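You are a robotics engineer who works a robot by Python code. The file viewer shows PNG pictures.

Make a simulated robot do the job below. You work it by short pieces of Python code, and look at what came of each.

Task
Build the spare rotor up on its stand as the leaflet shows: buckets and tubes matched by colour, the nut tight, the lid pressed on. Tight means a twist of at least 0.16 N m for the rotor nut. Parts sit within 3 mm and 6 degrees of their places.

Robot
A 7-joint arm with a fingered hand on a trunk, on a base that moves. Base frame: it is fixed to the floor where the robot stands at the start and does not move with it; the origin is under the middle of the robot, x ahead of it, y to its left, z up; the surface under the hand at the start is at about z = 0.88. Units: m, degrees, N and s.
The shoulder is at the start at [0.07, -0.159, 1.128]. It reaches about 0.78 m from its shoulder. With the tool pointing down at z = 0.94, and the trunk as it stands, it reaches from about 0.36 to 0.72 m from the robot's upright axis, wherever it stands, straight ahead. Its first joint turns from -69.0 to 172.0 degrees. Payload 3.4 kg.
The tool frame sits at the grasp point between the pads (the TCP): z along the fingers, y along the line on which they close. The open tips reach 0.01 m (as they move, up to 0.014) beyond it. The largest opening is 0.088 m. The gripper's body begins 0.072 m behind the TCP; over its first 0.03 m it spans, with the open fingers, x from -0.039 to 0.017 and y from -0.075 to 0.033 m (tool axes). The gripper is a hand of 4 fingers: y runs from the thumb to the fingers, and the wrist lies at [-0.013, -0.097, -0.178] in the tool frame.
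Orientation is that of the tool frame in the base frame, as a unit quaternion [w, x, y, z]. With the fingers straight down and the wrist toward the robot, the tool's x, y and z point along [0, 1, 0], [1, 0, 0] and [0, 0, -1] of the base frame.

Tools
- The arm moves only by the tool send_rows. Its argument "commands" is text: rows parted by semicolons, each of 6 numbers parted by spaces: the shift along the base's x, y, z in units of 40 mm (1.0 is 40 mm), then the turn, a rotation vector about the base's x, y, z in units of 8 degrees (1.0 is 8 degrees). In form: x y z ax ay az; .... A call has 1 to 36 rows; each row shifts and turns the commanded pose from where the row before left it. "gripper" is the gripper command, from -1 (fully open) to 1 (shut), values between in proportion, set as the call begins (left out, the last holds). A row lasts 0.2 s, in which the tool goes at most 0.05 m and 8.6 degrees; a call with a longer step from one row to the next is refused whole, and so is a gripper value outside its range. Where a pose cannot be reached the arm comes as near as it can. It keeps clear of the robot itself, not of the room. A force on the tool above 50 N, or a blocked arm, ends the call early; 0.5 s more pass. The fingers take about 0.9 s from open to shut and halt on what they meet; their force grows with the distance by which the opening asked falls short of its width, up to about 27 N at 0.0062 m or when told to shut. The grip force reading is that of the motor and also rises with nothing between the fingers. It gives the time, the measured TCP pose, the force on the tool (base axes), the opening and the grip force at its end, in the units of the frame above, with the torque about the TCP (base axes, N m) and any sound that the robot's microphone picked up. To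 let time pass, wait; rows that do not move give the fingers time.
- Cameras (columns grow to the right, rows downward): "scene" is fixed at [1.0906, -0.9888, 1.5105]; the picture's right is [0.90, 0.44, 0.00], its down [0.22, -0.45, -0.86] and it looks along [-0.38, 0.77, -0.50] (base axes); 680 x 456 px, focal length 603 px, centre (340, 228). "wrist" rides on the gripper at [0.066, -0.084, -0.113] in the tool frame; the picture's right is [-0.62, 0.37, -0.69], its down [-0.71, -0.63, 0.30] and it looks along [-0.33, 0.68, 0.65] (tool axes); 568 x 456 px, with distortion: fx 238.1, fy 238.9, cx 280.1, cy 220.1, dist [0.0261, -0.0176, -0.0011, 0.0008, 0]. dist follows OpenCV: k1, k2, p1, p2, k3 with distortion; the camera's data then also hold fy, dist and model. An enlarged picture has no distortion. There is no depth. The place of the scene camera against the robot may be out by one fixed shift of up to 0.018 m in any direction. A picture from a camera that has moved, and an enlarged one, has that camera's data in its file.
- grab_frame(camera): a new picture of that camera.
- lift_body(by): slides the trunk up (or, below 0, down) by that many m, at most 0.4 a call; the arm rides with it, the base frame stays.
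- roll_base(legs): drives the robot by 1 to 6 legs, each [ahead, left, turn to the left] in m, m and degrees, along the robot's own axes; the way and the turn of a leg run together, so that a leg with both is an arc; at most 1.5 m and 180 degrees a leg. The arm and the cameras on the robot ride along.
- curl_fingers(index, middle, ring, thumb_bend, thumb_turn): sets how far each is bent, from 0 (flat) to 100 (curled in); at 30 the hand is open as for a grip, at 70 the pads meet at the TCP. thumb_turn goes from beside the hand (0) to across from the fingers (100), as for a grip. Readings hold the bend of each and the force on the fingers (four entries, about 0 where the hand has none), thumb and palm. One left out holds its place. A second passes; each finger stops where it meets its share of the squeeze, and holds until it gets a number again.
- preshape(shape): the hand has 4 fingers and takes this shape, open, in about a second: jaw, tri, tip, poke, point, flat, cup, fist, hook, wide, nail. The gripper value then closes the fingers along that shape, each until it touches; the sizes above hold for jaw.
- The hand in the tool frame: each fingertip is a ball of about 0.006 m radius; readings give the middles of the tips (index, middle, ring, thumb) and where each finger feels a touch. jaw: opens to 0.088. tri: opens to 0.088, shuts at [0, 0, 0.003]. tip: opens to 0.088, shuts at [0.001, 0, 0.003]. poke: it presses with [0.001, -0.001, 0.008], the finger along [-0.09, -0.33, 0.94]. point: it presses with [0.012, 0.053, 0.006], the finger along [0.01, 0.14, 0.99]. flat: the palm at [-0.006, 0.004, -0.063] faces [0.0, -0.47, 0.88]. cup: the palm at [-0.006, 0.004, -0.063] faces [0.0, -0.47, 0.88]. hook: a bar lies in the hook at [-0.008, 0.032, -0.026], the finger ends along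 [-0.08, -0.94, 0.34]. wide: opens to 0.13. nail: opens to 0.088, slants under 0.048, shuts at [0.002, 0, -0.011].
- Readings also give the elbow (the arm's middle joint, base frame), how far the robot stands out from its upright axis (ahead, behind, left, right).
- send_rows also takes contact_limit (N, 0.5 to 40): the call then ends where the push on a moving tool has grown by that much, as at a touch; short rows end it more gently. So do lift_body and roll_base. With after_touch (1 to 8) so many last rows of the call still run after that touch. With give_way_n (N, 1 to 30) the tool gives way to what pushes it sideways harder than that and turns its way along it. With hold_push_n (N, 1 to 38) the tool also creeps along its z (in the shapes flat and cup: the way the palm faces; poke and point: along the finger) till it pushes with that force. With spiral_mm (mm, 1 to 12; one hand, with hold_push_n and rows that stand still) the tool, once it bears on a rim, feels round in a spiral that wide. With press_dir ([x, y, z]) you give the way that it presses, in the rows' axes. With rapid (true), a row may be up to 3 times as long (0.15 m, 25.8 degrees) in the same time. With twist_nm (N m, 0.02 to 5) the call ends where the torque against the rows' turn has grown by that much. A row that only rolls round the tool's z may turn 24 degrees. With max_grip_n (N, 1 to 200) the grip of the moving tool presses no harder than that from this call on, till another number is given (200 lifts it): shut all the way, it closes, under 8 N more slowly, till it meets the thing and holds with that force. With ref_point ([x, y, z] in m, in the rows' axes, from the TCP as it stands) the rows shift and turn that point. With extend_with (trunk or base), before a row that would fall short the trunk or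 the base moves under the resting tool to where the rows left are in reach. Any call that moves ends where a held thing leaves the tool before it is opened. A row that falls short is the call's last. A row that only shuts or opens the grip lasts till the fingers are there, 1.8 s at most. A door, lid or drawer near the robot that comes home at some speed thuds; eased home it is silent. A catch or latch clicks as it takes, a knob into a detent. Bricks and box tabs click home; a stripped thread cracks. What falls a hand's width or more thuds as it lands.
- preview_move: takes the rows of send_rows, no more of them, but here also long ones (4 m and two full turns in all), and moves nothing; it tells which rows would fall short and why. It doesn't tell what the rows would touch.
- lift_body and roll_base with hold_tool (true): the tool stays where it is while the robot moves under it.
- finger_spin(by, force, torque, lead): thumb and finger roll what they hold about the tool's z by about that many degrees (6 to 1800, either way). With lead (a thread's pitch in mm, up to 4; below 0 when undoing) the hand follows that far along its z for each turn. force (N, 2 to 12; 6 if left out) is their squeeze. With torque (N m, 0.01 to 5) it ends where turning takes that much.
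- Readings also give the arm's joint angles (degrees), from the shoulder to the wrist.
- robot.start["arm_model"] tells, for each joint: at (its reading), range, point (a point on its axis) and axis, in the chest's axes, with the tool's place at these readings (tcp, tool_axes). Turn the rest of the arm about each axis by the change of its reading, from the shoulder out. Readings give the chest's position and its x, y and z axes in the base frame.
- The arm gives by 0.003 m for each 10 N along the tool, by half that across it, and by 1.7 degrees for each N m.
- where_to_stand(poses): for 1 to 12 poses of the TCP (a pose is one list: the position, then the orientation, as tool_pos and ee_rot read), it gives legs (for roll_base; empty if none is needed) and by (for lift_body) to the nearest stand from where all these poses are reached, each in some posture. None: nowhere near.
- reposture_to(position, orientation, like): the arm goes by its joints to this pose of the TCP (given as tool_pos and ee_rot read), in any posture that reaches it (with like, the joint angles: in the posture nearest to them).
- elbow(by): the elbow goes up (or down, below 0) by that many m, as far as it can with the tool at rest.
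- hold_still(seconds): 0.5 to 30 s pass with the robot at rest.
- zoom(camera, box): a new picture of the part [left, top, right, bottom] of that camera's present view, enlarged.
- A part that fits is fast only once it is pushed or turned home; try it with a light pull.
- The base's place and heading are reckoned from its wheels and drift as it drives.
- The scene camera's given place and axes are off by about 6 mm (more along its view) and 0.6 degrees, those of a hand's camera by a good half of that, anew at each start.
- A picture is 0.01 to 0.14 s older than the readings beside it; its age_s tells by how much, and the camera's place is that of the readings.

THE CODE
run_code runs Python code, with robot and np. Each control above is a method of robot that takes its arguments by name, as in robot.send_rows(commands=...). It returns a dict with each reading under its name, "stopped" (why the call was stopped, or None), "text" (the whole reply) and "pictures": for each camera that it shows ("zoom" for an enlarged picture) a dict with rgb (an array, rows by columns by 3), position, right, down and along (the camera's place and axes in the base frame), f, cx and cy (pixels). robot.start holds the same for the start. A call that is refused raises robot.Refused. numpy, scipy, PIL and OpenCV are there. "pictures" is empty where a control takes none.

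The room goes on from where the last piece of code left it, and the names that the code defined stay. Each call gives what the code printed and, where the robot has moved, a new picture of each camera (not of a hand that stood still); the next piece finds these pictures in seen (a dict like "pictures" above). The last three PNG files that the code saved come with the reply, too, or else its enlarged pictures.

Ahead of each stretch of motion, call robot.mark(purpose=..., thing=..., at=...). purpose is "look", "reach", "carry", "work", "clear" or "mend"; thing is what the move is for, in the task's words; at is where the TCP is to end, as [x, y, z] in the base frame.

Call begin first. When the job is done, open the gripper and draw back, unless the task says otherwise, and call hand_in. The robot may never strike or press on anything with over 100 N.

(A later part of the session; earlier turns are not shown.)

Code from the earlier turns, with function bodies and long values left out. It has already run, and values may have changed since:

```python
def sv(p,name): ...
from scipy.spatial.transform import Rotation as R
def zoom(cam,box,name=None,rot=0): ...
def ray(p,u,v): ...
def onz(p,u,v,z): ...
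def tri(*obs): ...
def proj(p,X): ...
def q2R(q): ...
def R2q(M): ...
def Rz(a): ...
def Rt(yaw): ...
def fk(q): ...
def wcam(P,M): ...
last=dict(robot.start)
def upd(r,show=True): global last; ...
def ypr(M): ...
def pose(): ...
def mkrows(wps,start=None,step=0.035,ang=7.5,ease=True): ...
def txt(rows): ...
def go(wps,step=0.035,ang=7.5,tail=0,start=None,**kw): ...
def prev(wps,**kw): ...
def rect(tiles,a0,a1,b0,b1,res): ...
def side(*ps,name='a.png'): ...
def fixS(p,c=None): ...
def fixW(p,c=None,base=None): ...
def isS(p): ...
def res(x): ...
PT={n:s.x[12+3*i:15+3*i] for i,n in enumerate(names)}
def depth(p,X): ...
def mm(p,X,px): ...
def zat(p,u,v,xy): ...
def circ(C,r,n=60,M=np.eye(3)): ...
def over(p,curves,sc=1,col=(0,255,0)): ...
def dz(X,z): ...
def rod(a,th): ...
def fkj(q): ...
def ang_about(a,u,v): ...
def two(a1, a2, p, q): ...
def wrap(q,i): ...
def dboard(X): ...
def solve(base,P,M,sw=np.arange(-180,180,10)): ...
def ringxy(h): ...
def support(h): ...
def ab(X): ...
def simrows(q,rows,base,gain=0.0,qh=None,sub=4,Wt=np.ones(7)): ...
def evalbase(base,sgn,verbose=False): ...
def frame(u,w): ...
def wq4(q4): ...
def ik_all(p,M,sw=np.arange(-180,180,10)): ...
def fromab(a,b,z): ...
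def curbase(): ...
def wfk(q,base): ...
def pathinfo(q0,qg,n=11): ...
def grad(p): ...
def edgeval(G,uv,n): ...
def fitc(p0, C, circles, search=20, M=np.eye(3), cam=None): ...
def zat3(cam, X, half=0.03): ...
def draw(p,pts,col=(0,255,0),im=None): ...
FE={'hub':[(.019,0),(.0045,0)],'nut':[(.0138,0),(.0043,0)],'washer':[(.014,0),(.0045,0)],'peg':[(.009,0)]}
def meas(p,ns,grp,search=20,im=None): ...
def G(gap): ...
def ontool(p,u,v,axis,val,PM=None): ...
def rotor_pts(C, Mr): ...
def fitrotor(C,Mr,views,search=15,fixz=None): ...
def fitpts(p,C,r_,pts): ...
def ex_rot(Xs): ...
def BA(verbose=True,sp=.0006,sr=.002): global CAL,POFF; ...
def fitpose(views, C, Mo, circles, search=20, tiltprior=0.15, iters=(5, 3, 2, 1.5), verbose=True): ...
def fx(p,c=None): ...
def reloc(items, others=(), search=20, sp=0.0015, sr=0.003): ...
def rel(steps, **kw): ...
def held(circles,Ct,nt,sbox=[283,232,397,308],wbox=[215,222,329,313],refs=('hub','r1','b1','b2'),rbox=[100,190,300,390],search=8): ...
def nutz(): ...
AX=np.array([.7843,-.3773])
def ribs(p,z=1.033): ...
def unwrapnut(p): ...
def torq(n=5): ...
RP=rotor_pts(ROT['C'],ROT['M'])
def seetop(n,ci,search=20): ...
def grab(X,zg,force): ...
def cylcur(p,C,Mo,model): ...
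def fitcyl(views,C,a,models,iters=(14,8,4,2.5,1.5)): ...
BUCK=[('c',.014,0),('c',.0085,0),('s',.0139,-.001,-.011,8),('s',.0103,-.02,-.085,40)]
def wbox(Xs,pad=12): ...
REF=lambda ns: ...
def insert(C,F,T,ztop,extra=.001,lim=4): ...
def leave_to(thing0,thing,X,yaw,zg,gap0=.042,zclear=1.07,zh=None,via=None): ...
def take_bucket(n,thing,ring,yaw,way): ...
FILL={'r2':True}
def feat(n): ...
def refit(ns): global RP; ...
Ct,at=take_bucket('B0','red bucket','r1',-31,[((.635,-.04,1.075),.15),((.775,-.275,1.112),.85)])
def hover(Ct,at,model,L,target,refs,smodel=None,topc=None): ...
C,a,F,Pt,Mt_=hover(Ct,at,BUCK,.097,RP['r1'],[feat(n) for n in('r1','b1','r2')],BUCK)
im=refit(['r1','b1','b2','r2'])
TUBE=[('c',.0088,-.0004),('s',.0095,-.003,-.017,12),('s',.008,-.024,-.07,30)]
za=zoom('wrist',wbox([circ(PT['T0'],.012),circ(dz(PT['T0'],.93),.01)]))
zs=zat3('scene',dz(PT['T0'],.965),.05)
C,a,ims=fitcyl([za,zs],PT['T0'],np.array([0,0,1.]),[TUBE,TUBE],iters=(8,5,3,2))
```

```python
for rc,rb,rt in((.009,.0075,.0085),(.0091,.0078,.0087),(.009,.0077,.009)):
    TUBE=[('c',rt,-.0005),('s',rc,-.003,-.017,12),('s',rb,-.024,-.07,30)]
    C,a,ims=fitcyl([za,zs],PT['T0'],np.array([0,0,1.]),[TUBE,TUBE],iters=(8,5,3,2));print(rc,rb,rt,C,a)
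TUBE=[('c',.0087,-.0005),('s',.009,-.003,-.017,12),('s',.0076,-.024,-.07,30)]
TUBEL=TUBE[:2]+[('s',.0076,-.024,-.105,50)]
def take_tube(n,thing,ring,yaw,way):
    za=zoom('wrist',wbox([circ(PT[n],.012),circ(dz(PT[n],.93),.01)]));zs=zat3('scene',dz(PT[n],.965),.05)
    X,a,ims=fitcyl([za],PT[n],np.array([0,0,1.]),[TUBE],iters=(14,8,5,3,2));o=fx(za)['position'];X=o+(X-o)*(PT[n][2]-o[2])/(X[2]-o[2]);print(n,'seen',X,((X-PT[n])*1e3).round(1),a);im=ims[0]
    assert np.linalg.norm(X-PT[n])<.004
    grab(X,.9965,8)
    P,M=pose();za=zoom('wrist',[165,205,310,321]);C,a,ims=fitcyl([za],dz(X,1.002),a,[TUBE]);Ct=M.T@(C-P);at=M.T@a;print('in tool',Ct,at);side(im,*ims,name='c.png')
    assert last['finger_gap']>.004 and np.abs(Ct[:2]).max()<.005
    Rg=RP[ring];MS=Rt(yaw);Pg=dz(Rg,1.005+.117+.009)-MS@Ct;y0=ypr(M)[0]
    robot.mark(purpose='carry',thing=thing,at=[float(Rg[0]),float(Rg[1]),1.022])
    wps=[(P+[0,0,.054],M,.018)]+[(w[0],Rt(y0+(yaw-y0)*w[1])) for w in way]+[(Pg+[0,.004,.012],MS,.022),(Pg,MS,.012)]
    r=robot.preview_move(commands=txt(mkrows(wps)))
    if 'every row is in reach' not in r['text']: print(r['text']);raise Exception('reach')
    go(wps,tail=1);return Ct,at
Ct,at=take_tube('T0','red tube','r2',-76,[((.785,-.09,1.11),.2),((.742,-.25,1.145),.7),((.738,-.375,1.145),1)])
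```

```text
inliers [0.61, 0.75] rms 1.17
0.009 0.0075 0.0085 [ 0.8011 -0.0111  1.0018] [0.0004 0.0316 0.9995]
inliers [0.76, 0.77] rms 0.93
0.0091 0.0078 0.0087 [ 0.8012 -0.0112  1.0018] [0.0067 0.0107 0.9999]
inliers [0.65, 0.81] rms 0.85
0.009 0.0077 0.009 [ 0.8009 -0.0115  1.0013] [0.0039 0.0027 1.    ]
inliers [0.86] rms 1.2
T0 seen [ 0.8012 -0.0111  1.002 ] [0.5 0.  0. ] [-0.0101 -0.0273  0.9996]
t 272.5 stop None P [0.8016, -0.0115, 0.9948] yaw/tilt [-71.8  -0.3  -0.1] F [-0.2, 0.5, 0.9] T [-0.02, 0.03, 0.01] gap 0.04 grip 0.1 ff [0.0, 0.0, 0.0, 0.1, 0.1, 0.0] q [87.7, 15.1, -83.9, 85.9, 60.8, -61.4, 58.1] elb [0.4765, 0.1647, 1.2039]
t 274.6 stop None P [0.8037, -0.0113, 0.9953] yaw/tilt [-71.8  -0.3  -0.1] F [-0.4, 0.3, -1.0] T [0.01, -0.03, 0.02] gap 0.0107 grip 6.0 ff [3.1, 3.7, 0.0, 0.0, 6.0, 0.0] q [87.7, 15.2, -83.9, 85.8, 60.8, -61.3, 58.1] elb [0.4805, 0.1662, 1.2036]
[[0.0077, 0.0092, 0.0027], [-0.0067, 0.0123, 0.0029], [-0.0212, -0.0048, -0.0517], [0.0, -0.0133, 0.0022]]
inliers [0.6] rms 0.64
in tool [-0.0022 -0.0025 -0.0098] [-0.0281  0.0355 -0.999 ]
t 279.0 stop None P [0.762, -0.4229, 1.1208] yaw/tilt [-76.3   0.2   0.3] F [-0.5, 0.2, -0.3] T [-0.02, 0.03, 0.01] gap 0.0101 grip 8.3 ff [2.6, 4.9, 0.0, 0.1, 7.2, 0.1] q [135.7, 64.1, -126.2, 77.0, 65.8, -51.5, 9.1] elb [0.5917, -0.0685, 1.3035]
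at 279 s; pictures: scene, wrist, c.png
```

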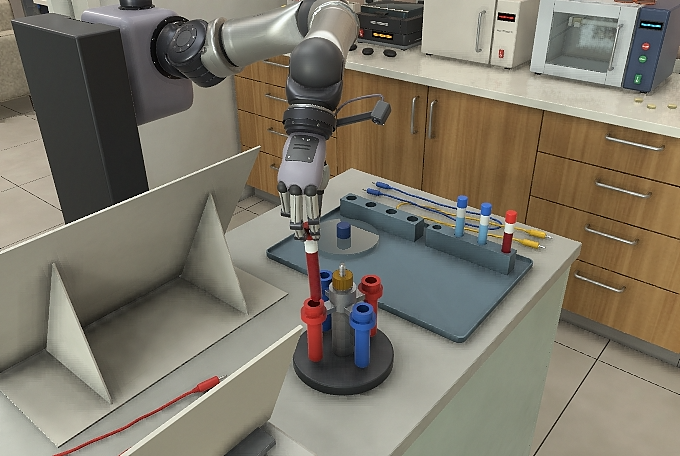

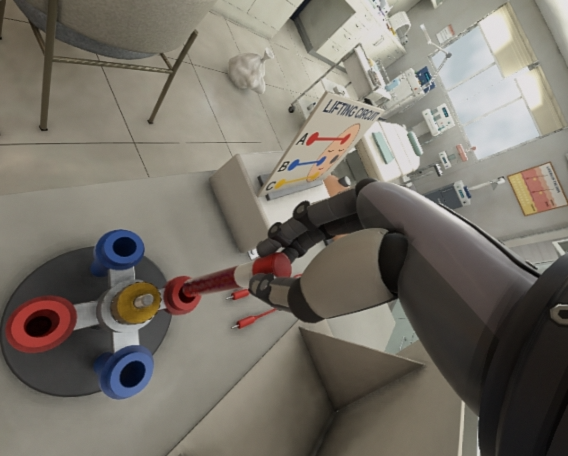

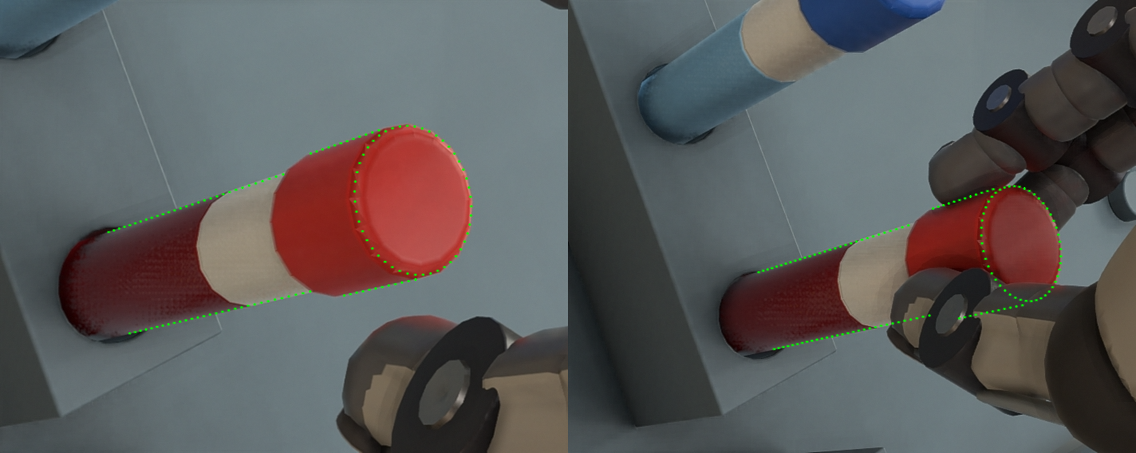

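```python
TUBE=[('c',.009,-.0008),('s',.009,-.003,-.017,12),('s',.0077,-.024,-.07,30)]
TUBEL=TUBE[:2]+[('s',.0077,-.024,-.102,50)]
BK={n:dz(RP[n],1.0053) for n in('r1','r2','b1','b2')}
def mouths(ns):
    zs=zoom('scene',[283,258,397,334])
    for n in ns:
        uv,s,ok,cv=fitc(zs,BK[n],FE['B0'],12);X=onz(fx(zs),*uv,1.0053);print(n,((X-BK[n])*1e3).round(1),round(s,3),round(ok,2),end=' | ')
        if ok>.45: BK[n]=X
    print()
def hovert(Ct,at,n,refs,L=.115):
    P,M=pose();C=P+M@Ct;a=M@at;target=BK[n]
    zr=zoom('wrist',wbox([circ(X,.016) for X,ci in refs]));za=zoom('wrist',wbox([circ(C,.012),circ(C-a*L,.012),circ(target,.016)]));zs=zat3('scene',C-a*L*.6,.075)
    Pt,Mt_,im0=reloc([(zr,X,ci) for X,ci in refs],[za],search=12)
    C=Pt+Mt_@Ct;a=Mt_@at
    C,a,ims=fitcyl([za,zs],C,a,[TUBEL,TUBEL[2:]],iters=(22,14,8,4,2.5,2))
    F=C-a*L;print('top',C,'axis',a,'foot-target mm',((F-target)*1e3).round(1),'top-target',((C-target)*1e3).round(1),'in tool',Mt_.T@(C-Pt),Mt_.T@a)
    for im,p in zip(ims,(za,zs)):
        draw(p,proj(fx(p),circ(target,.0085,30)),(255,255,0),im);draw(p,proj(fx(p),np.array([F,C])),(0,255,255),im)
    side(*ims,name='a.png');side(im0[0],name='b.png')
    return C,a,F,Pt,Mt_
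mouths(['r1','r2','b1','b2'])
C,a,F,Pt,Mt_=hovert(np.array([-.0005,-.0015,-.008]),np.array([0,0,-1.]),'r2',[(BK[n],FE['B0']) for n in('r1','b1','b2','r2')])
```

```text
r1 [ 0.7 -0.3  0. ] 0.997 0.98 | r2 [ 0.6 -0.1  0. ] 0.997 0.85 | b1 [-0.2 -0.5  0. ] 0.995 0.72 | b2 [-0.2 -0.2  0. ] 0.998 0.98 | 
[-4.4  9.6] 1.008 1.0 | [-2.4  8.8] 1.005 0.97 | [-2.1  5.9] 1.004 0.94 | [-1.3  5.8] 1.002 0.78 | 
shift mm [ 1.6  -1.8  -0.16] deg [-0.03  0.02 -0.04] res px [-0.  -0.3  0.1 -0.  -0.2  0.1  0.1  0.2]
inliers [0.73, 0.98] rms 0.81
top [ 0.7612 -0.423   1.1292] axis [-0.0439 -0.0409  0.9982] foot-target mm [4.6 0.2 9.1] top-target [ -0.4  -4.5 123.9] in tool [-0.0019 -0.0022 -0.0085] [-0.0482  0.0262 -0.9985]
at 279 s; pictures: a.png, b.png
```

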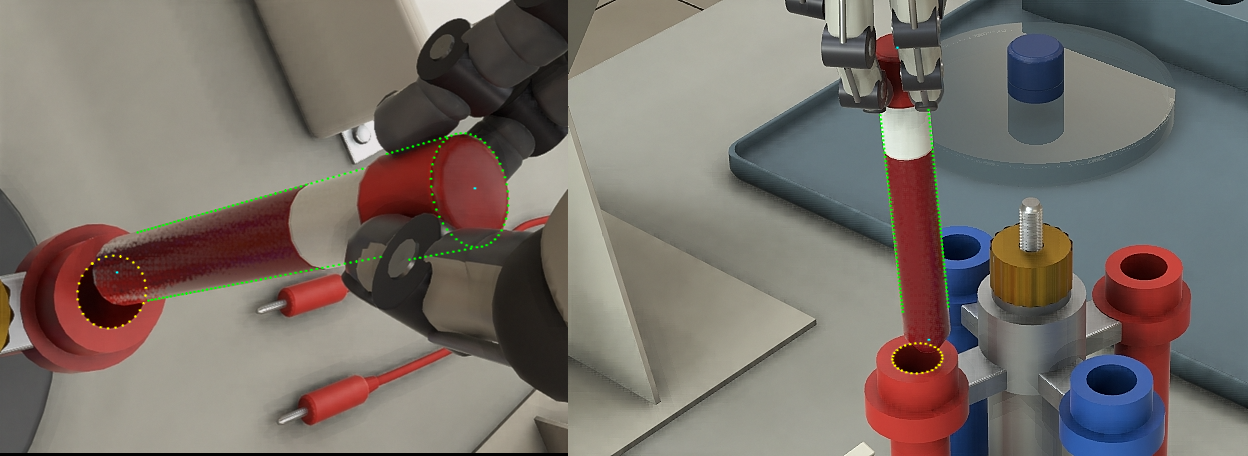

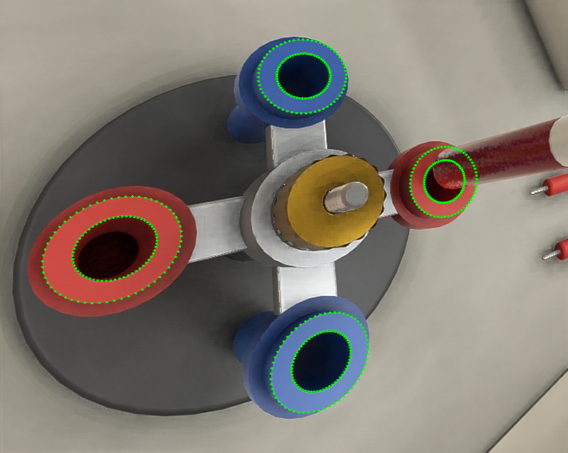

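```python
def insert_t(C,a,F,Pt,T,ztop=1.029,lim=3):
    rv=np.cross(a,[0,0,1.]);Q=R.from_rotvec(rv).as_matrix();gap=F[2]-T[2];d0=max(min(gap-.004,.003),0)
    Fn=np.r_[T[:2],F[2]-d0];Pn=Fn+Q@(Pt-F);Cn=Fn+Q@(C-F);s0=Pn-Pt;n0=max(1,int(np.ceil(np.linalg.norm(s0)/.004)))
    D=Cn[2]-ztop;d1=.0015;d2=gap-d0-d1+.008;d3=D-d1-d2
    return rel([(s0,n0,np.degrees(rv)),((0,0,-d1),2),((0,0,-d2),int(np.ceil(d2/.003))),((0,0,-d3),int(np.ceil(d3/.005)))],contact_limit=lim)
Ct=Mt_.T@(C-Pt);at=Mt_.T@a
r=insert_t(C,a,F,Pt,BK['r2'],ztop=1.026)
zoom('scene',[265,230,385,330],'a.png')
```

```text
t 284.8 stop None P [0.7618, -0.4169, 1.0205] yaw/tilt [-76.2  -1.1  -2.7] F [-0.1, 0.3, 1.5] T [-0.01, 0.03, -0.01] gap 0.0101 grip 7.6 ff [3.2, 6.2, 0.0, 0.0, 7.5, 0.1] q [129.8, 67.4, -106.3, 79.1, 58.7, -35.6, 15.2] elb [0.6036, -0.0676, 1.279]
at 285 s; pictures: scene, wrist, a.png
```

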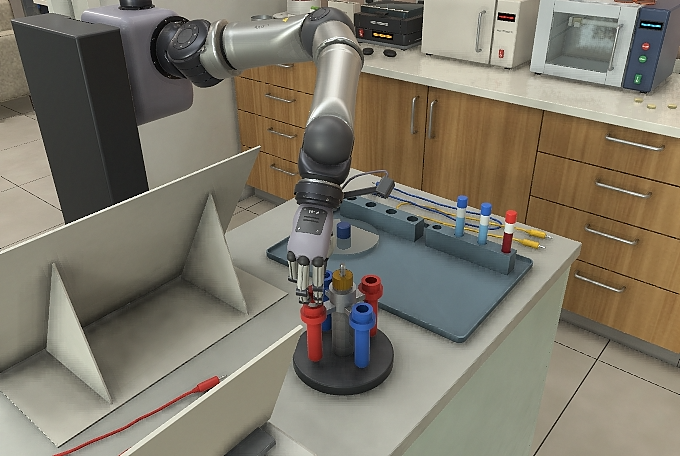

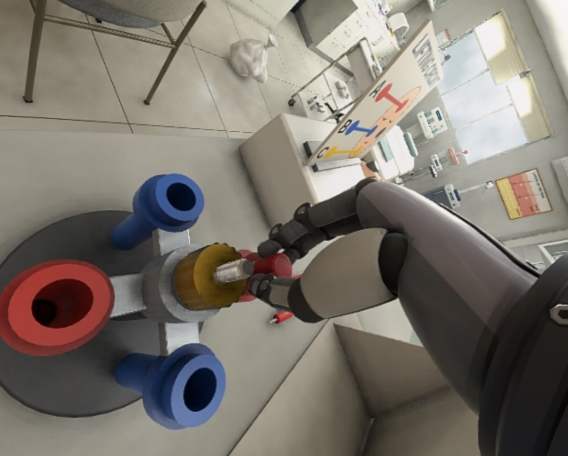

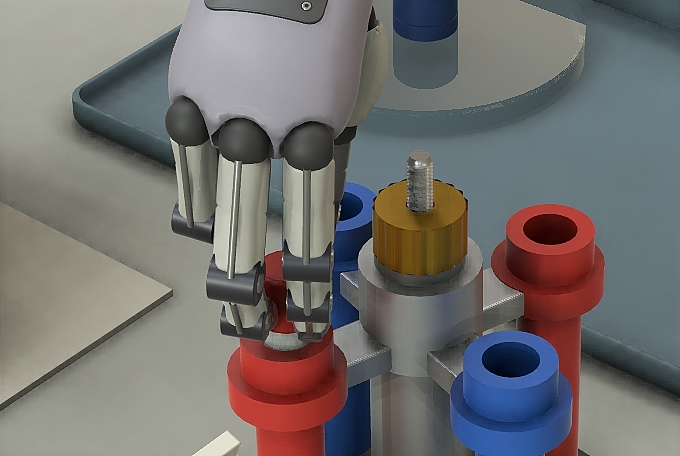

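```python
leave_to('red tube','blue tube',PT['T1'],-78,.997,gap0=.034,zclear=1.07)
mouths(['r1','b1','b2'])
zs=zoom('scene',[275,250,405,337]);Ctop,a_,ims=fitcyl([zs],dz(BK['r2'],1.028),np.array([0,0,1.]),[TUBE[:2]]);print('seated top',zat(fx(zs),*proj(fx(zs),Ctop),BK['r2']));side(ims[0],name='d.png')
Ct,at=take_tube('T1','blue tube','b2',-79,[((.843,-.10,1.11),.2),((.84,-.26,1.145),.7),((.836,-.36,1.145),1)])
C,a,F,Pt,Mt_=hovert(np.array([-.0005,-.0015,-.007]),np.array([0,0,-1.]),'b2',[(BK[n],FE['B0']) for n in('r1','b1','b2')])
```

```text
t 287.0 stop None P [0.7626, -0.4162, 1.0183] yaw/tilt [-76.2  -1.   -2.8] F [0.1, -0.5, 0.4] T [-0.03, 0.03, 0.03] gap 0.0326 grip 0.1 ff [0.1, 0.0, 0.0, 0.0, 0.0, 0.0] q [129.7, 67.3, -106.0, 79.1, 58.5, -35.5, 15.4] elb [0.6018, -0.0681, 1.2778]
t 291.3 stop None P [0.8456, -0.0203, 1.0263] yaw/tilt [-77.8  -0.3   0.2] F [-0.2, 0.1, -0.4] T [0.0, 0.01, -0.03] gap 0.0327 grip 0.1 ff [0.0, 0.0, 0.1, 0.0, 0.0, 0.0] q [94.7, 26.7, -82.9, 68.7, 47.6, -66.8, 70.6] elb [0.5247, 0.1304, 1.2348]
r1 [ 0.7 -0.3  0. ] 0.996 0.99 | b1 [0.3 0.8 0. ] 0.997 0.91 | b2 [-0.4 -0.6  0. ] 0.999 0.99 | 
inliers [0.94] rms 0.51
seated top [ 0.7605 -0.4193  1.0301]
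inliers [0.89] rms 0.69
T1 seen [ 0.848  -0.0214  1.002 ] [ 1.5 -1.7  0. ] [-0.0222 -0.0495  0.9985]
t 292.3 stop None P [0.8488, -0.0215, 0.9934] yaw/tilt [-77.8  -0.3   0.2] F [-0.5, -0.4, 0.3] T [0.0, 0.0, 0.0] gap 0.0327 grip 0.1 ff [0.0, 0.1, 0.0, 0.0, 0.0, 0.0] q [93.0, 27.7, -80.2, 67.8, 47.6, -65.0, 72.1] elb [0.5274, 0.1284, 1.2165]
t 293.8 stop None P [0.8491, -0.0213, 0.993] yaw/tilt [-77.8  -0.3   0.2] F [-0.1, -0.4, 0.4] T [-0.01, 0.01, -0.01] gap 0.0095 grip 5.4 ff [3.2, 3.4, 0.0, 0.0, 6.1, 0.1] q [92.9, 27.7, -80.2, 67.7, 47.6, -65.0, 72.1] elb [0.5274, 0.1284, 1.2165]
[[0.008, 0.0095, 0.0047], [-0.0075, 0.0116, 0.0027], [-0.0206, -0.0057, -0.0477], [0.0004, -0.0123, 0.0021]]
inliers [0.72] rms 0.66
in tool [-0.0014 -0.0011 -0.0108] [-0.0339  0.0584 -0.9977]
t 298.6 stop None P [0.8271, -0.4005, 1.1215] yaw/tilt [-79.2   0.   -0.1] F [0.8, 0.1, -0.6] T [-0.02, -0.02, -0.01] gap 0.0092 grip 7.6 ff [4.2, 4.9, 0.0, 0.1, 7.9, 0.0] q [141.7, 68.0, -128.2, 56.5, 51.1, -57.4, 31.6] elb [0.5948, -0.0868, 1.2879]
[-1.9 -1.1] 0.995 0.94 | [-2.3 -1.1] 0.992 1.0 | [-1.3 -0.8] 0.998 0.71 | 
shift mm [-0.27 -0.11  0.48] deg [0.03 0.1  0.06] res px [-0.  -0.1  0.2  0.1 -0.2  0.1]
inliers [0.7, 0.84] rms 0.91
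top [ 0.8259 -0.4005  1.1303] axis [ 0.0079 -0.0394  0.9992] foot-target mm [-0.6  4.6 10.1] top-target [  0.3   0.  125. ] in tool [-0.0009 -0.0003 -0.0083] [-0.0032  0.0391 -0.9992]
at 299 s; pictures: scene, wrist, c.png, a.png, b.png
```

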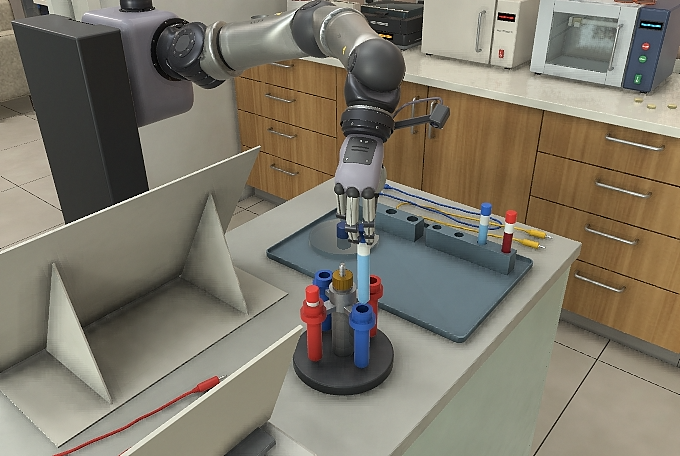

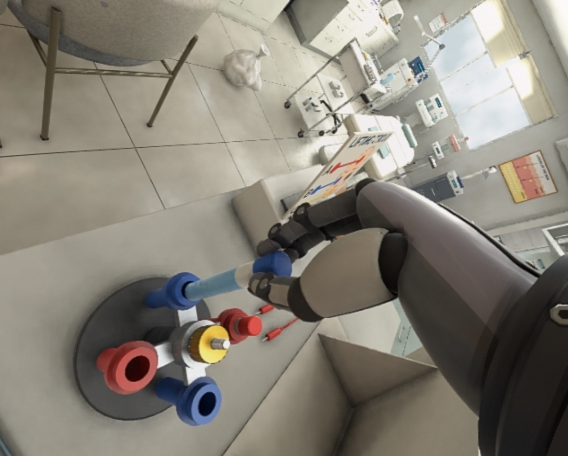

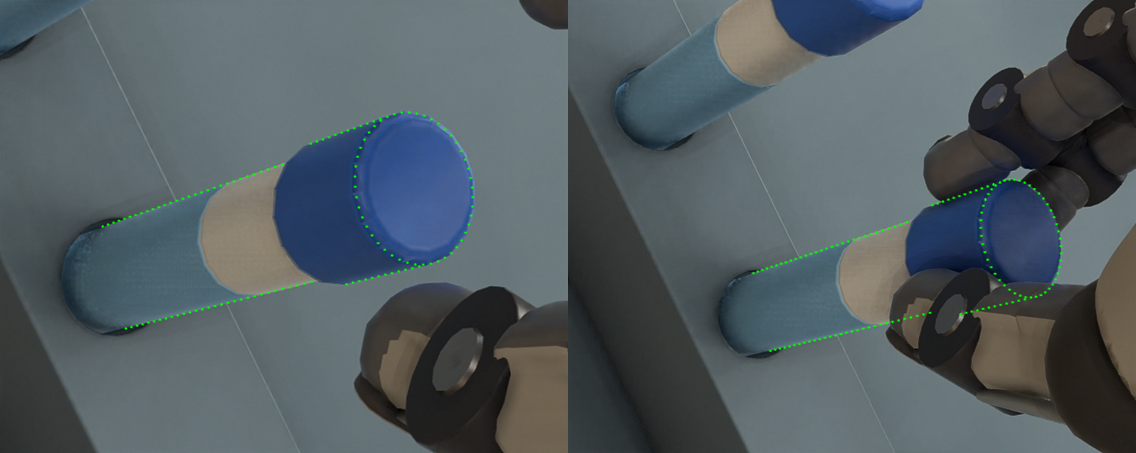

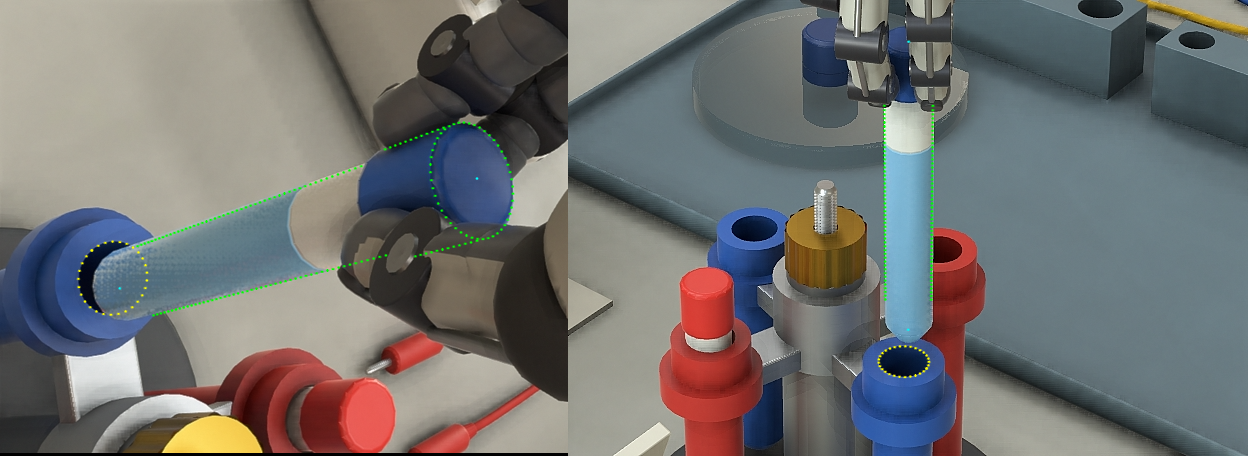

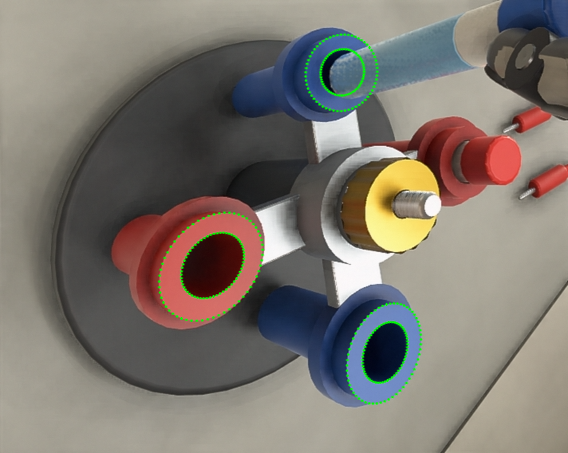

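```python
r=insert_t(C,a,F,Pt,BK['b2'],ztop=1.028)
zoom('scene',[283,235,403,330],'a.png')
```

```text
t 304.1 stop None P [0.8262, -0.4007, 1.0188] yaw/tilt [-79.1  -2.2  -0.1] F [-0.1, -0.8, 1.5] T [0.01, -0.02, 0.0] gap 0.01 grip 7.6 ff [5.5, 5.5, 0.1, 0.0, 8.6, 0.0] q [132.0, 71.5, -105.4, 61.6, 42.0, -40.8, 39.1] elb [0.6022, -0.0864, 1.2566]
at 304 s; pictures: scene, wrist, a.png
```

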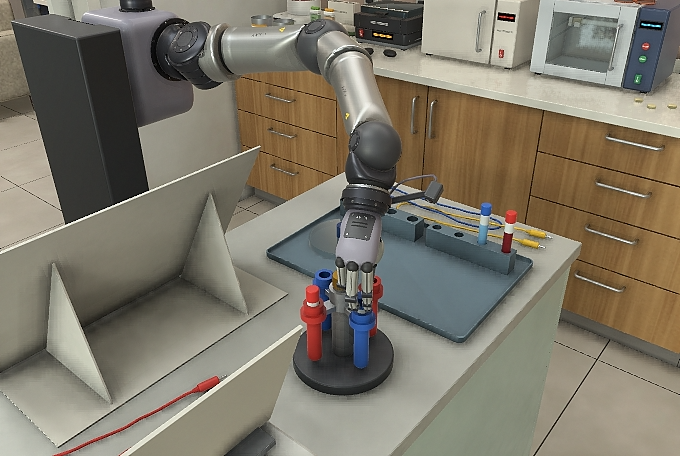

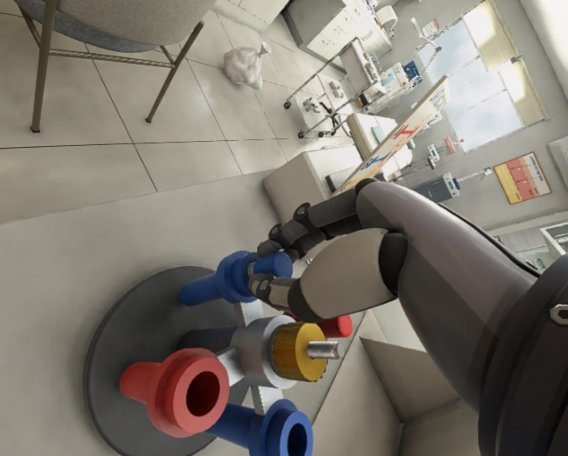

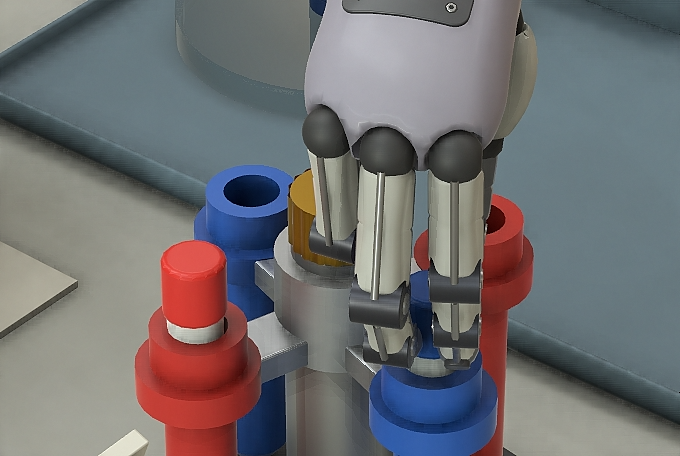

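```python
leave_to('blue tube','blue tube',PT['T2'],-66,.997,gap0=.034,zclear=1.07)
mouths(['r1','b1'])
Ct,at=take_tube('T2','blue tube','b1',-97,[((.87,-.09,1.11),.15),((.76,-.28,1.145),.85)])
C,a,F,Pt,Mt_=hovert(np.array([-.0005,-.001,-.008]),np.array([0,0,-1.]),'b1',[(BK[n],FE['B0']) for n in('r1','b1')]+[(dz(AX,1.033),FE['nut'])])
```

```text
t 305.5 stop None P [0.8264, -0.4011, 1.0174] yaw/tilt [-79.1  -2.2  -0.1] F [0.0, -0.2, 0.0] T [-0.01, -0.01, 0.04] gap 0.0327 grip 0.2 ff [0.0, 0.1, 0.0, 0.0, 0.1, 0.0] q [132.0, 71.5, -105.3, 61.6, 42.0, -40.8, 39.2] elb [0.6022, -0.0864, 1.2566]
t 309.9 stop None P [0.8941, -0.029, 1.0241] yaw/tilt [-66.2  -0.   -0.4] F [1.4, 0.8, -0.1] T [0.01, 0.02, -0.01] gap 0.0328 grip 0.0 ff [0.0, 0.1, 0.0, 0.0, 0.0, 0.0] q [102.1, 36.4, -77.3, 57.0, 36.4, -59.9, 66.0] elb [0.5502, 0.0931, 1.2506]
r1 [-0.2  0.1  0. ] 0.997 0.99 | b1 [-0.1 -0.1  0. ] 0.998 0.91 | 
inliers [0.85] rms 0.79
T2 seen [ 0.893  -0.0286  1.002 ] [0.4 0.  0. ] [-0.0121 -0.0495  0.9987]
t 311.0 stop None P [0.8922, -0.0291, 0.9978] yaw/tilt [-66.2  -0.   -0.4] F [-0.8, -0.9, 0.5] T [-0.01, -0.02, 0.0] gap 0.0328 grip 0.1 ff [0.0, 0.0, 0.1, 0.1, 0.1, 0.0] q [98.8, 36.8, -74.0, 56.9, 36.9, -57.6, 67.6] elb [0.5548, 0.0917, 1.2332]
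t 312.5 stop None P [0.8925, -0.0294, 0.9979] yaw/tilt [-66.2  -0.   -0.4] F [-0.4, -0.1, 0.0] T [-0.03, 0.01, -0.01] gap 0.0101 grip 6.7 ff [3.1, 2.5, 0.1, 0.0, 6.0, 0.0] q [98.8, 36.9, -74.0, 56.9, 36.9, -57.6, 67.6] elb [0.5547, 0.095, 1.2347]
[[0.0079, 0.01, 0.0044], [-0.0077, 0.0111, 0.0032], [-0.0209, -0.0066, -0.0487], [-0.0005, -0.013, 0.0023]]
inliers [0.67] rms 0.64
in tool [ 0.0008 -0.0029 -0.0066] [-0.0436  0.0388 -0.9983]
t 317.2 stop None P [0.7417, -0.3545, 1.1244] yaw/tilt [-96.4   0.    0.5] F [-0.9, 0.4, -0.2] T [-0.02, -0.02, 0.0] gap 0.0084 grip 7.9 ff [4.6, 4.4, 0.0, 0.1, 7.7, 0.0] q [133.6, 50.1, -114.6, 84.9, 37.0, -53.0, 45.7] elb [0.574, -0.012, 1.3325]
[-2.9  1.9] 1.004 0.98 | [-1.1  1.6] 1.0 0.82 | [ 0.1 -1.5] 0.997 0.74 | 
shift mm [-0.13 -0.42 -1.53] deg [-0.19  0.1  -0.06] res px [-0.2 -0.7  0.9 -0.1 -0.4  1.4]
inliers [0.7, 0.7] rms 0.79
top [ 0.7432 -0.3546  1.1299] axis [0.0182 0.0003 0.9998] foot-target mm [-1.2 -1.7  9.7] top-target [  0.9  -1.6 124.6] in tool [ 0.0016 -0.0004 -0.0071] [ 0.0247  0.0007 -0.9997]
at 317 s; pictures: scene, wrist, c.png, a.png, b.png
```

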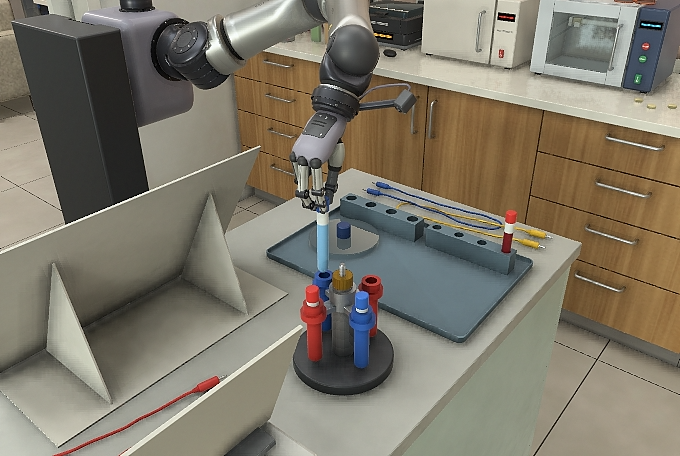

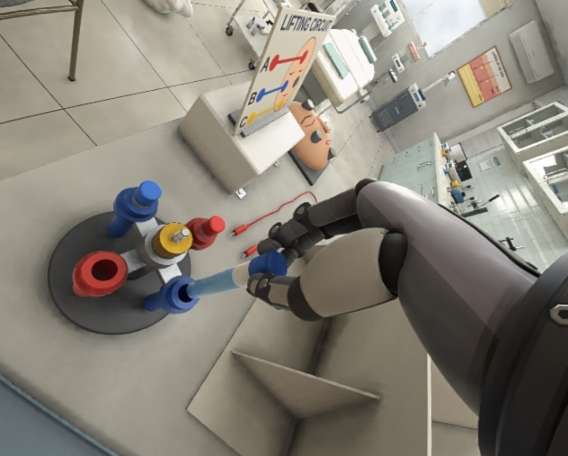

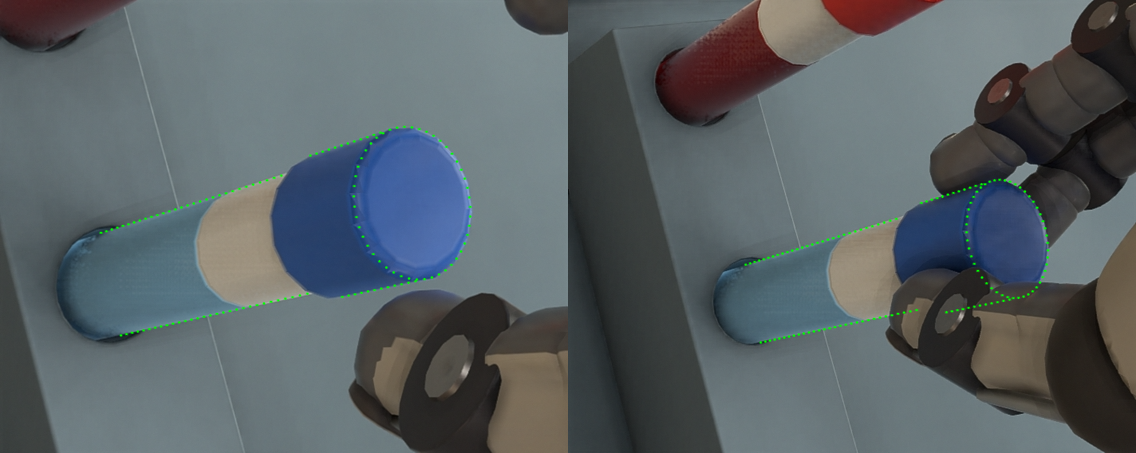

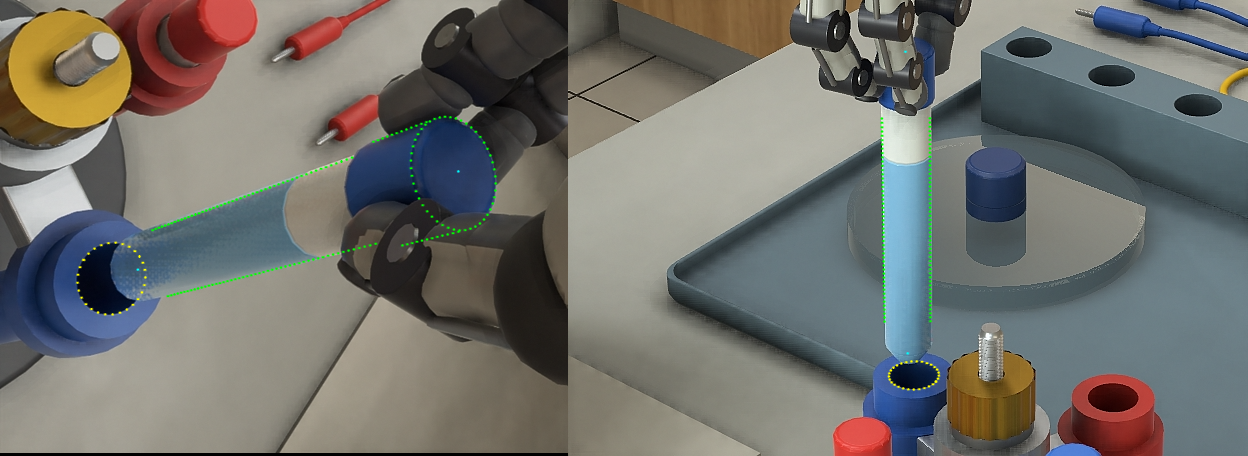

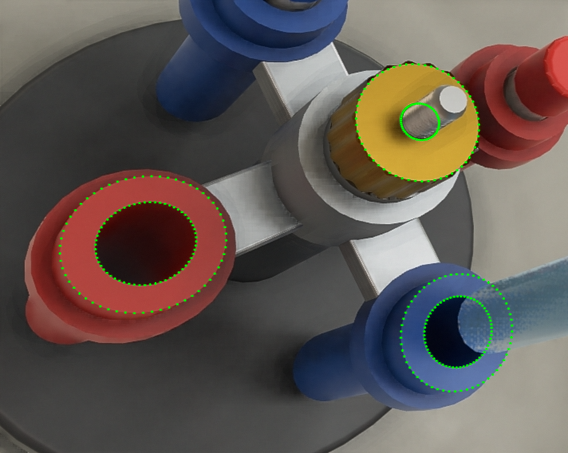

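```python
r=insert_t(C,a,F,Pt,BK['b1'],ztop=1.028)
zoom('scene',[270,230,390,325],'a.png')
```

```text
t 322.6 stop None P [0.7411, -0.3541, 1.0225] yaw/tilt [-96.5   0.1   1.4] F [0.4, -0.5, 0.0] T [0.01, 0.03, 0.01] gap 0.009 grip 7.6 ff [5.5, 5.2, 0.0, 0.0, 8.5, 0.1] q [128.7, 55.3, -99.4, 89.4, 38.0, -38.6, 51.3] elb [0.5898, -0.0197, 1.3023]
at 323 s; pictures: scene, wrist, a.png
```

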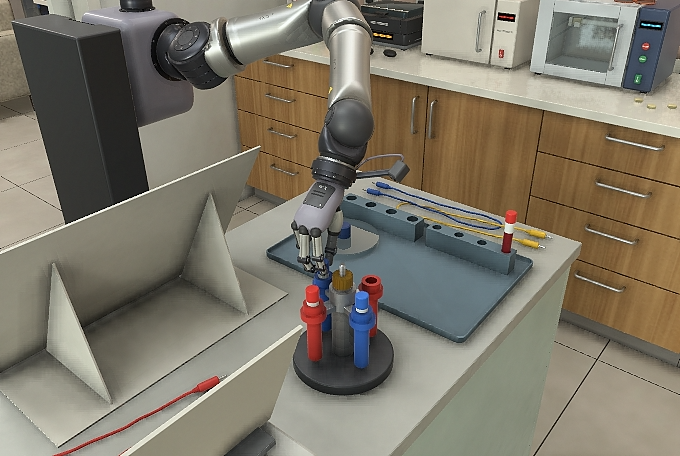

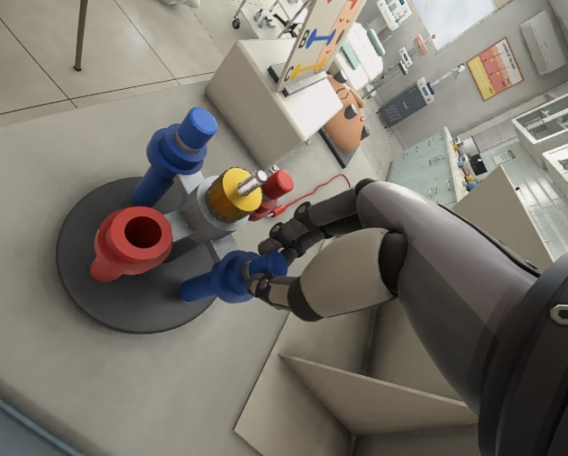

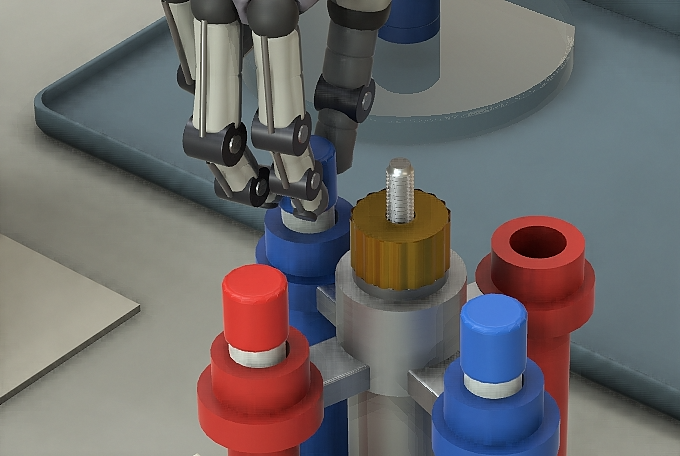

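```python
leave_to('blue tube','red tube',PT['T3'],-45,.997,gap0=.034,zclear=1.07)
mouths(['r1'])
zs=zoom('scene',[283,258,397,334]);uv,s,ok,cv=fitc(zs,dz(AX,1.033),FE['nut'],8);NUTP=onz(fx(zs),*uv,1.0333);print(NUTP)
Ct,at=take_tube('T3','red tube','r1',-52,[((.915,-.09,1.11),.15),((.825,-.275,1.145),.85)])
C,a,F,Pt,Mt_=hovert(np.array([-.0005,-.001,-.007]),np.array([0,0,-1.]),'r1',[(BK['r1'],FE['B0']),(NUTP,FE['nut'])])
```

```text
t 324.0 stop None P [0.7408, -0.3542, 1.0227] yaw/tilt [-96.7   0.1   1.5] F [-0.6, -0.8, 0.1] T [-0.02, 0.03, -0.01] gap 0.0315 grip 0.1 ff [0.1, 0.0, 0.0, 0.0, 0.0, 0.1] q [128.8, 55.3, -99.4, 89.4, 38.0, -38.6, 51.3] elb [0.5898, -0.0197, 1.3023]
t 328.1 stop None P [0.9382, -0.0372, 1.0212] yaw/tilt [-45.   -0.1  -0.1] F [0.1, 0.9, 0.5] T [-0.01, -0.02, 0.0] gap 0.0319 grip 0.0 ff [0.1, 0.0, 0.1, 0.0, 0.0, 0.0] q [109.4, 44.5, -70.9, 51.5, 29.8, -45.9, 48.2] elb [0.5727, 0.0537, 1.2614]
r1 [-0.1 -0.   0. ] 0.996 0.99 | 
[ 0.7844 -0.377   1.0333]
inliers [0.79] rms 0.91
T3 seen [ 0.9396 -0.0387  1.002 ] [ 1.  -1.5  0. ] [ 0.0046 -0.0202  0.9998]
t 329.2 stop None P [0.9406, -0.0405, 0.9976] yaw/tilt [-45.1  -0.2  -0.2] F [0.0, -0.5, -0.3] T [-0.02, 0.0, 0.0] gap 0.0319 grip 0.1 ff [0.0, 0.0, 0.1, 0.1, 0.0, 0.0] q [105.7, 46.4, -67.8, 49.6, 30.0, -44.4, 49.4] elb [0.5773, 0.0524, 1.2493]
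t 331.1 stop None P [0.9407, -0.0401, 0.9975] yaw/tilt [-45.1  -0.2  -0.2] F [0.1, 0.4, 0.2] T [0.03, 0.02, -0.01] gap 0.0112 grip 7.8 ff [4.4, 4.4, 0.0, 0.0, 7.7, 0.0] q [105.7, 46.4, -67.8, 49.6, 30.0, -44.5, 49.5] elb [0.5773, 0.0524, 1.2493]
[[0.0068, 0.0109, 0.0043], [-0.0088, 0.0113, 0.0023], [-0.0218, -0.006, -0.0521], [0.0002, -0.0124, 0.0023]]
inliers [0.64] rms 0.92
in tool [ 0.003  -0.0034 -0.0108] [ 0.0351 -0.0234 -0.9991]
t 335.8 stop None P [0.8067, -0.3386, 1.1183] yaw/tilt [-52.1   0.    0. ] F [-0.9, -0.3, -0.7] T [-0.02, 0.0, -0.01] gap 0.0107 grip 8.0 ff [5.0, 4.9, 0.0, 0.1, 7.8, 0.0] q [158.0, 44.6, -115.0, 84.0, 41.3, -31.7, -0.2] elb [0.551, -0.0585, 1.3887]
[-1.9  2.1] 1.005 0.84 | [3.4 1.2] 0.984 0.7 | 
shift mm [ 0.01 -1.74 -3.24] deg [-0.04 -0.12 -0.21] res px [ 0.2 -0.2 -0.2  0.2]
inliers [0.77, 0.96] rms 0.92
top [ 0.8082 -0.3395  1.1252] axis [ 0.0433 -0.0335  0.9985] foot-target mm [-5.3 -0.7  5.1] top-target [ -0.4  -4.5 119.9] in tool [ 0.0017  0.0003 -0.0101] [ 0.015   0.0549 -0.9984]
at 336 s; pictures: scene, wrist, c.png, a.png, b.png
```

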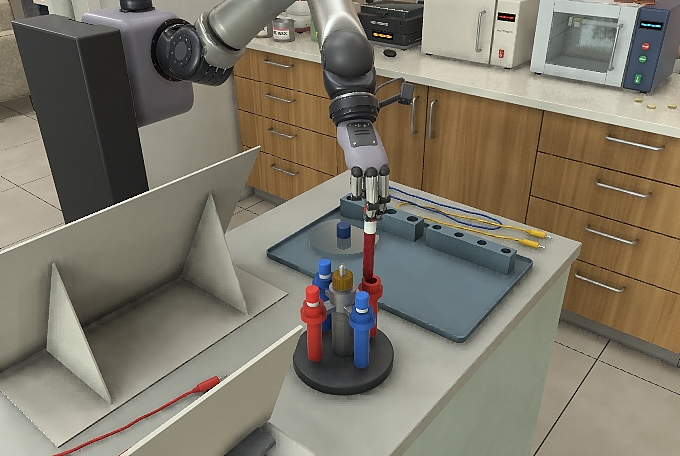

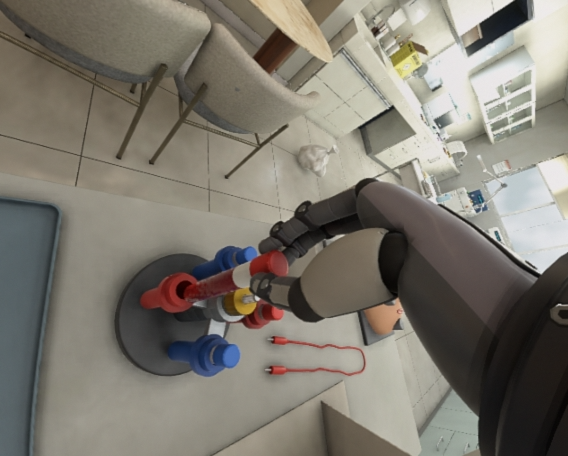

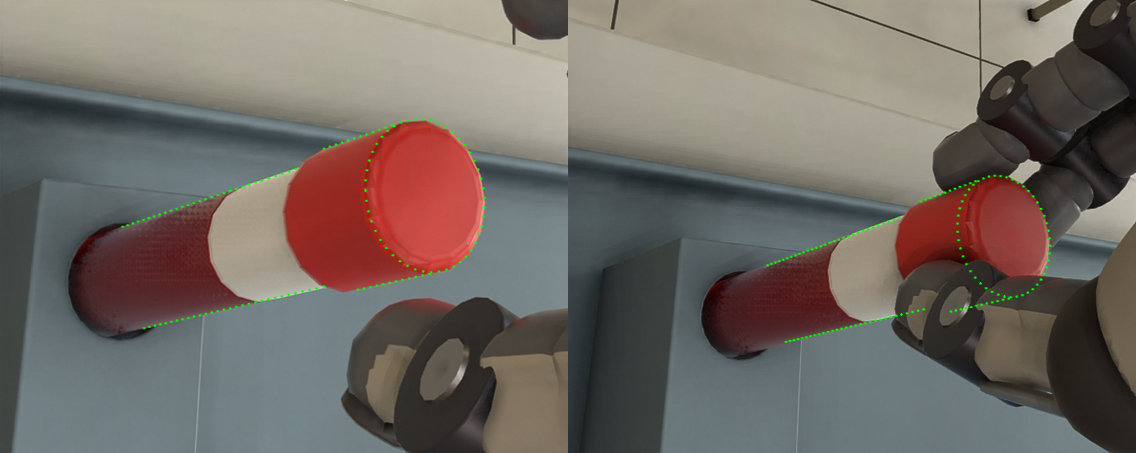

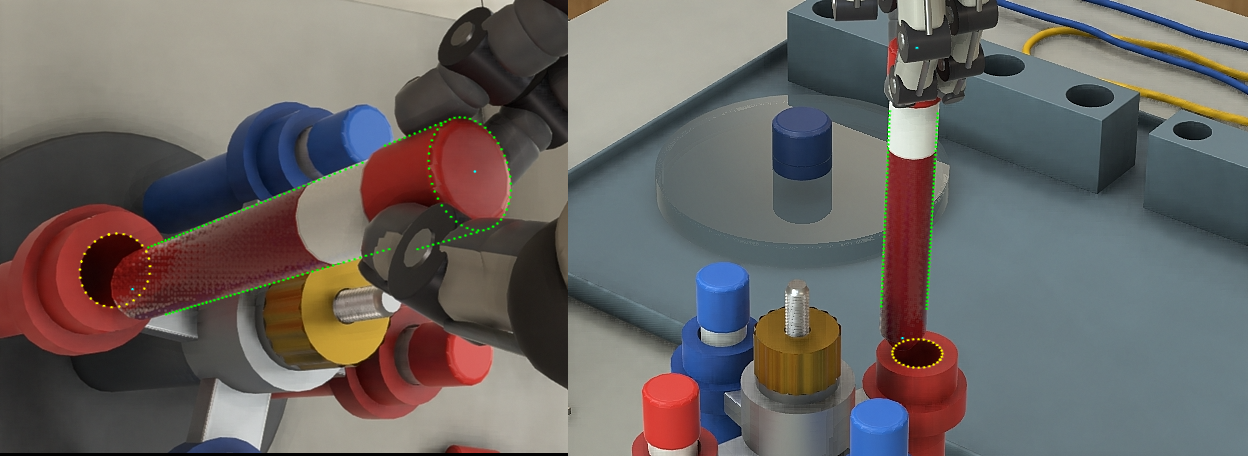

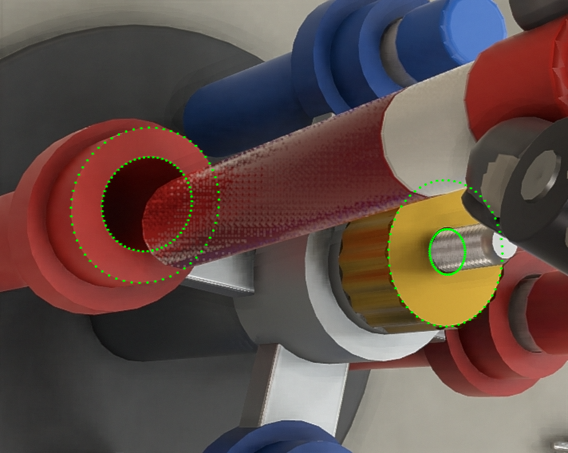

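```python
F1=F.copy()
C,a,F,Pt,Mt_=hovert(np.array([.0005,-.0005,-.008]),Mt_.T@a,'r1',[(BK['r1'],FE['B0'])])
print('difference',(F-F1)*1e3)
if np.linalg.norm((F-F1)[:2])<.0015:
    F[2]=min(F[2],F1[2]+.001)
    r=insert_t(C,a,F,Pt,BK['r1'],ztop=1.028)
    zoom('scene',[283,230,403,325],'c.png')
```

```text
[-2.3  2.5] 1.002 0.9 | 
shift mm [ 0.26 -0.33  0.15] deg [-0.01 -0.01 -0.  ] res px [ 0. -0.]
inliers [0.78, 0.99] rms 1.0
top [ 0.8087 -0.3406  1.1264] axis [ 0.0472 -0.0454  0.9979] foot-target mm [-5.3 -0.4  6.4] top-target [  0.1  -5.6 121.1] in tool [ 0.0003  0.0024 -0.008 ] [ 0.0093  0.065  -0.9978]
difference [0.0012 0.2876 1.294 ]
t 341.3 stop None P [0.8059, -0.3328, 1.0208] yaw/tilt [-52.1  -3.7   0.7] F [1.1, -0.8, 2.6] T [-0.01, 0.0, -0.01] gap 0.0106 grip 5.3 ff [3.9, 4.1, 0.0, 0.1, 5.2, 0.0] q [161.7, 50.6, -105.8, 91.2, 44.0, -9.8, -3.1] elb [0.5629, -0.0779, 1.3618]
at 341 s; pictures: scene, wrist, a.png, b.png, c.png
```

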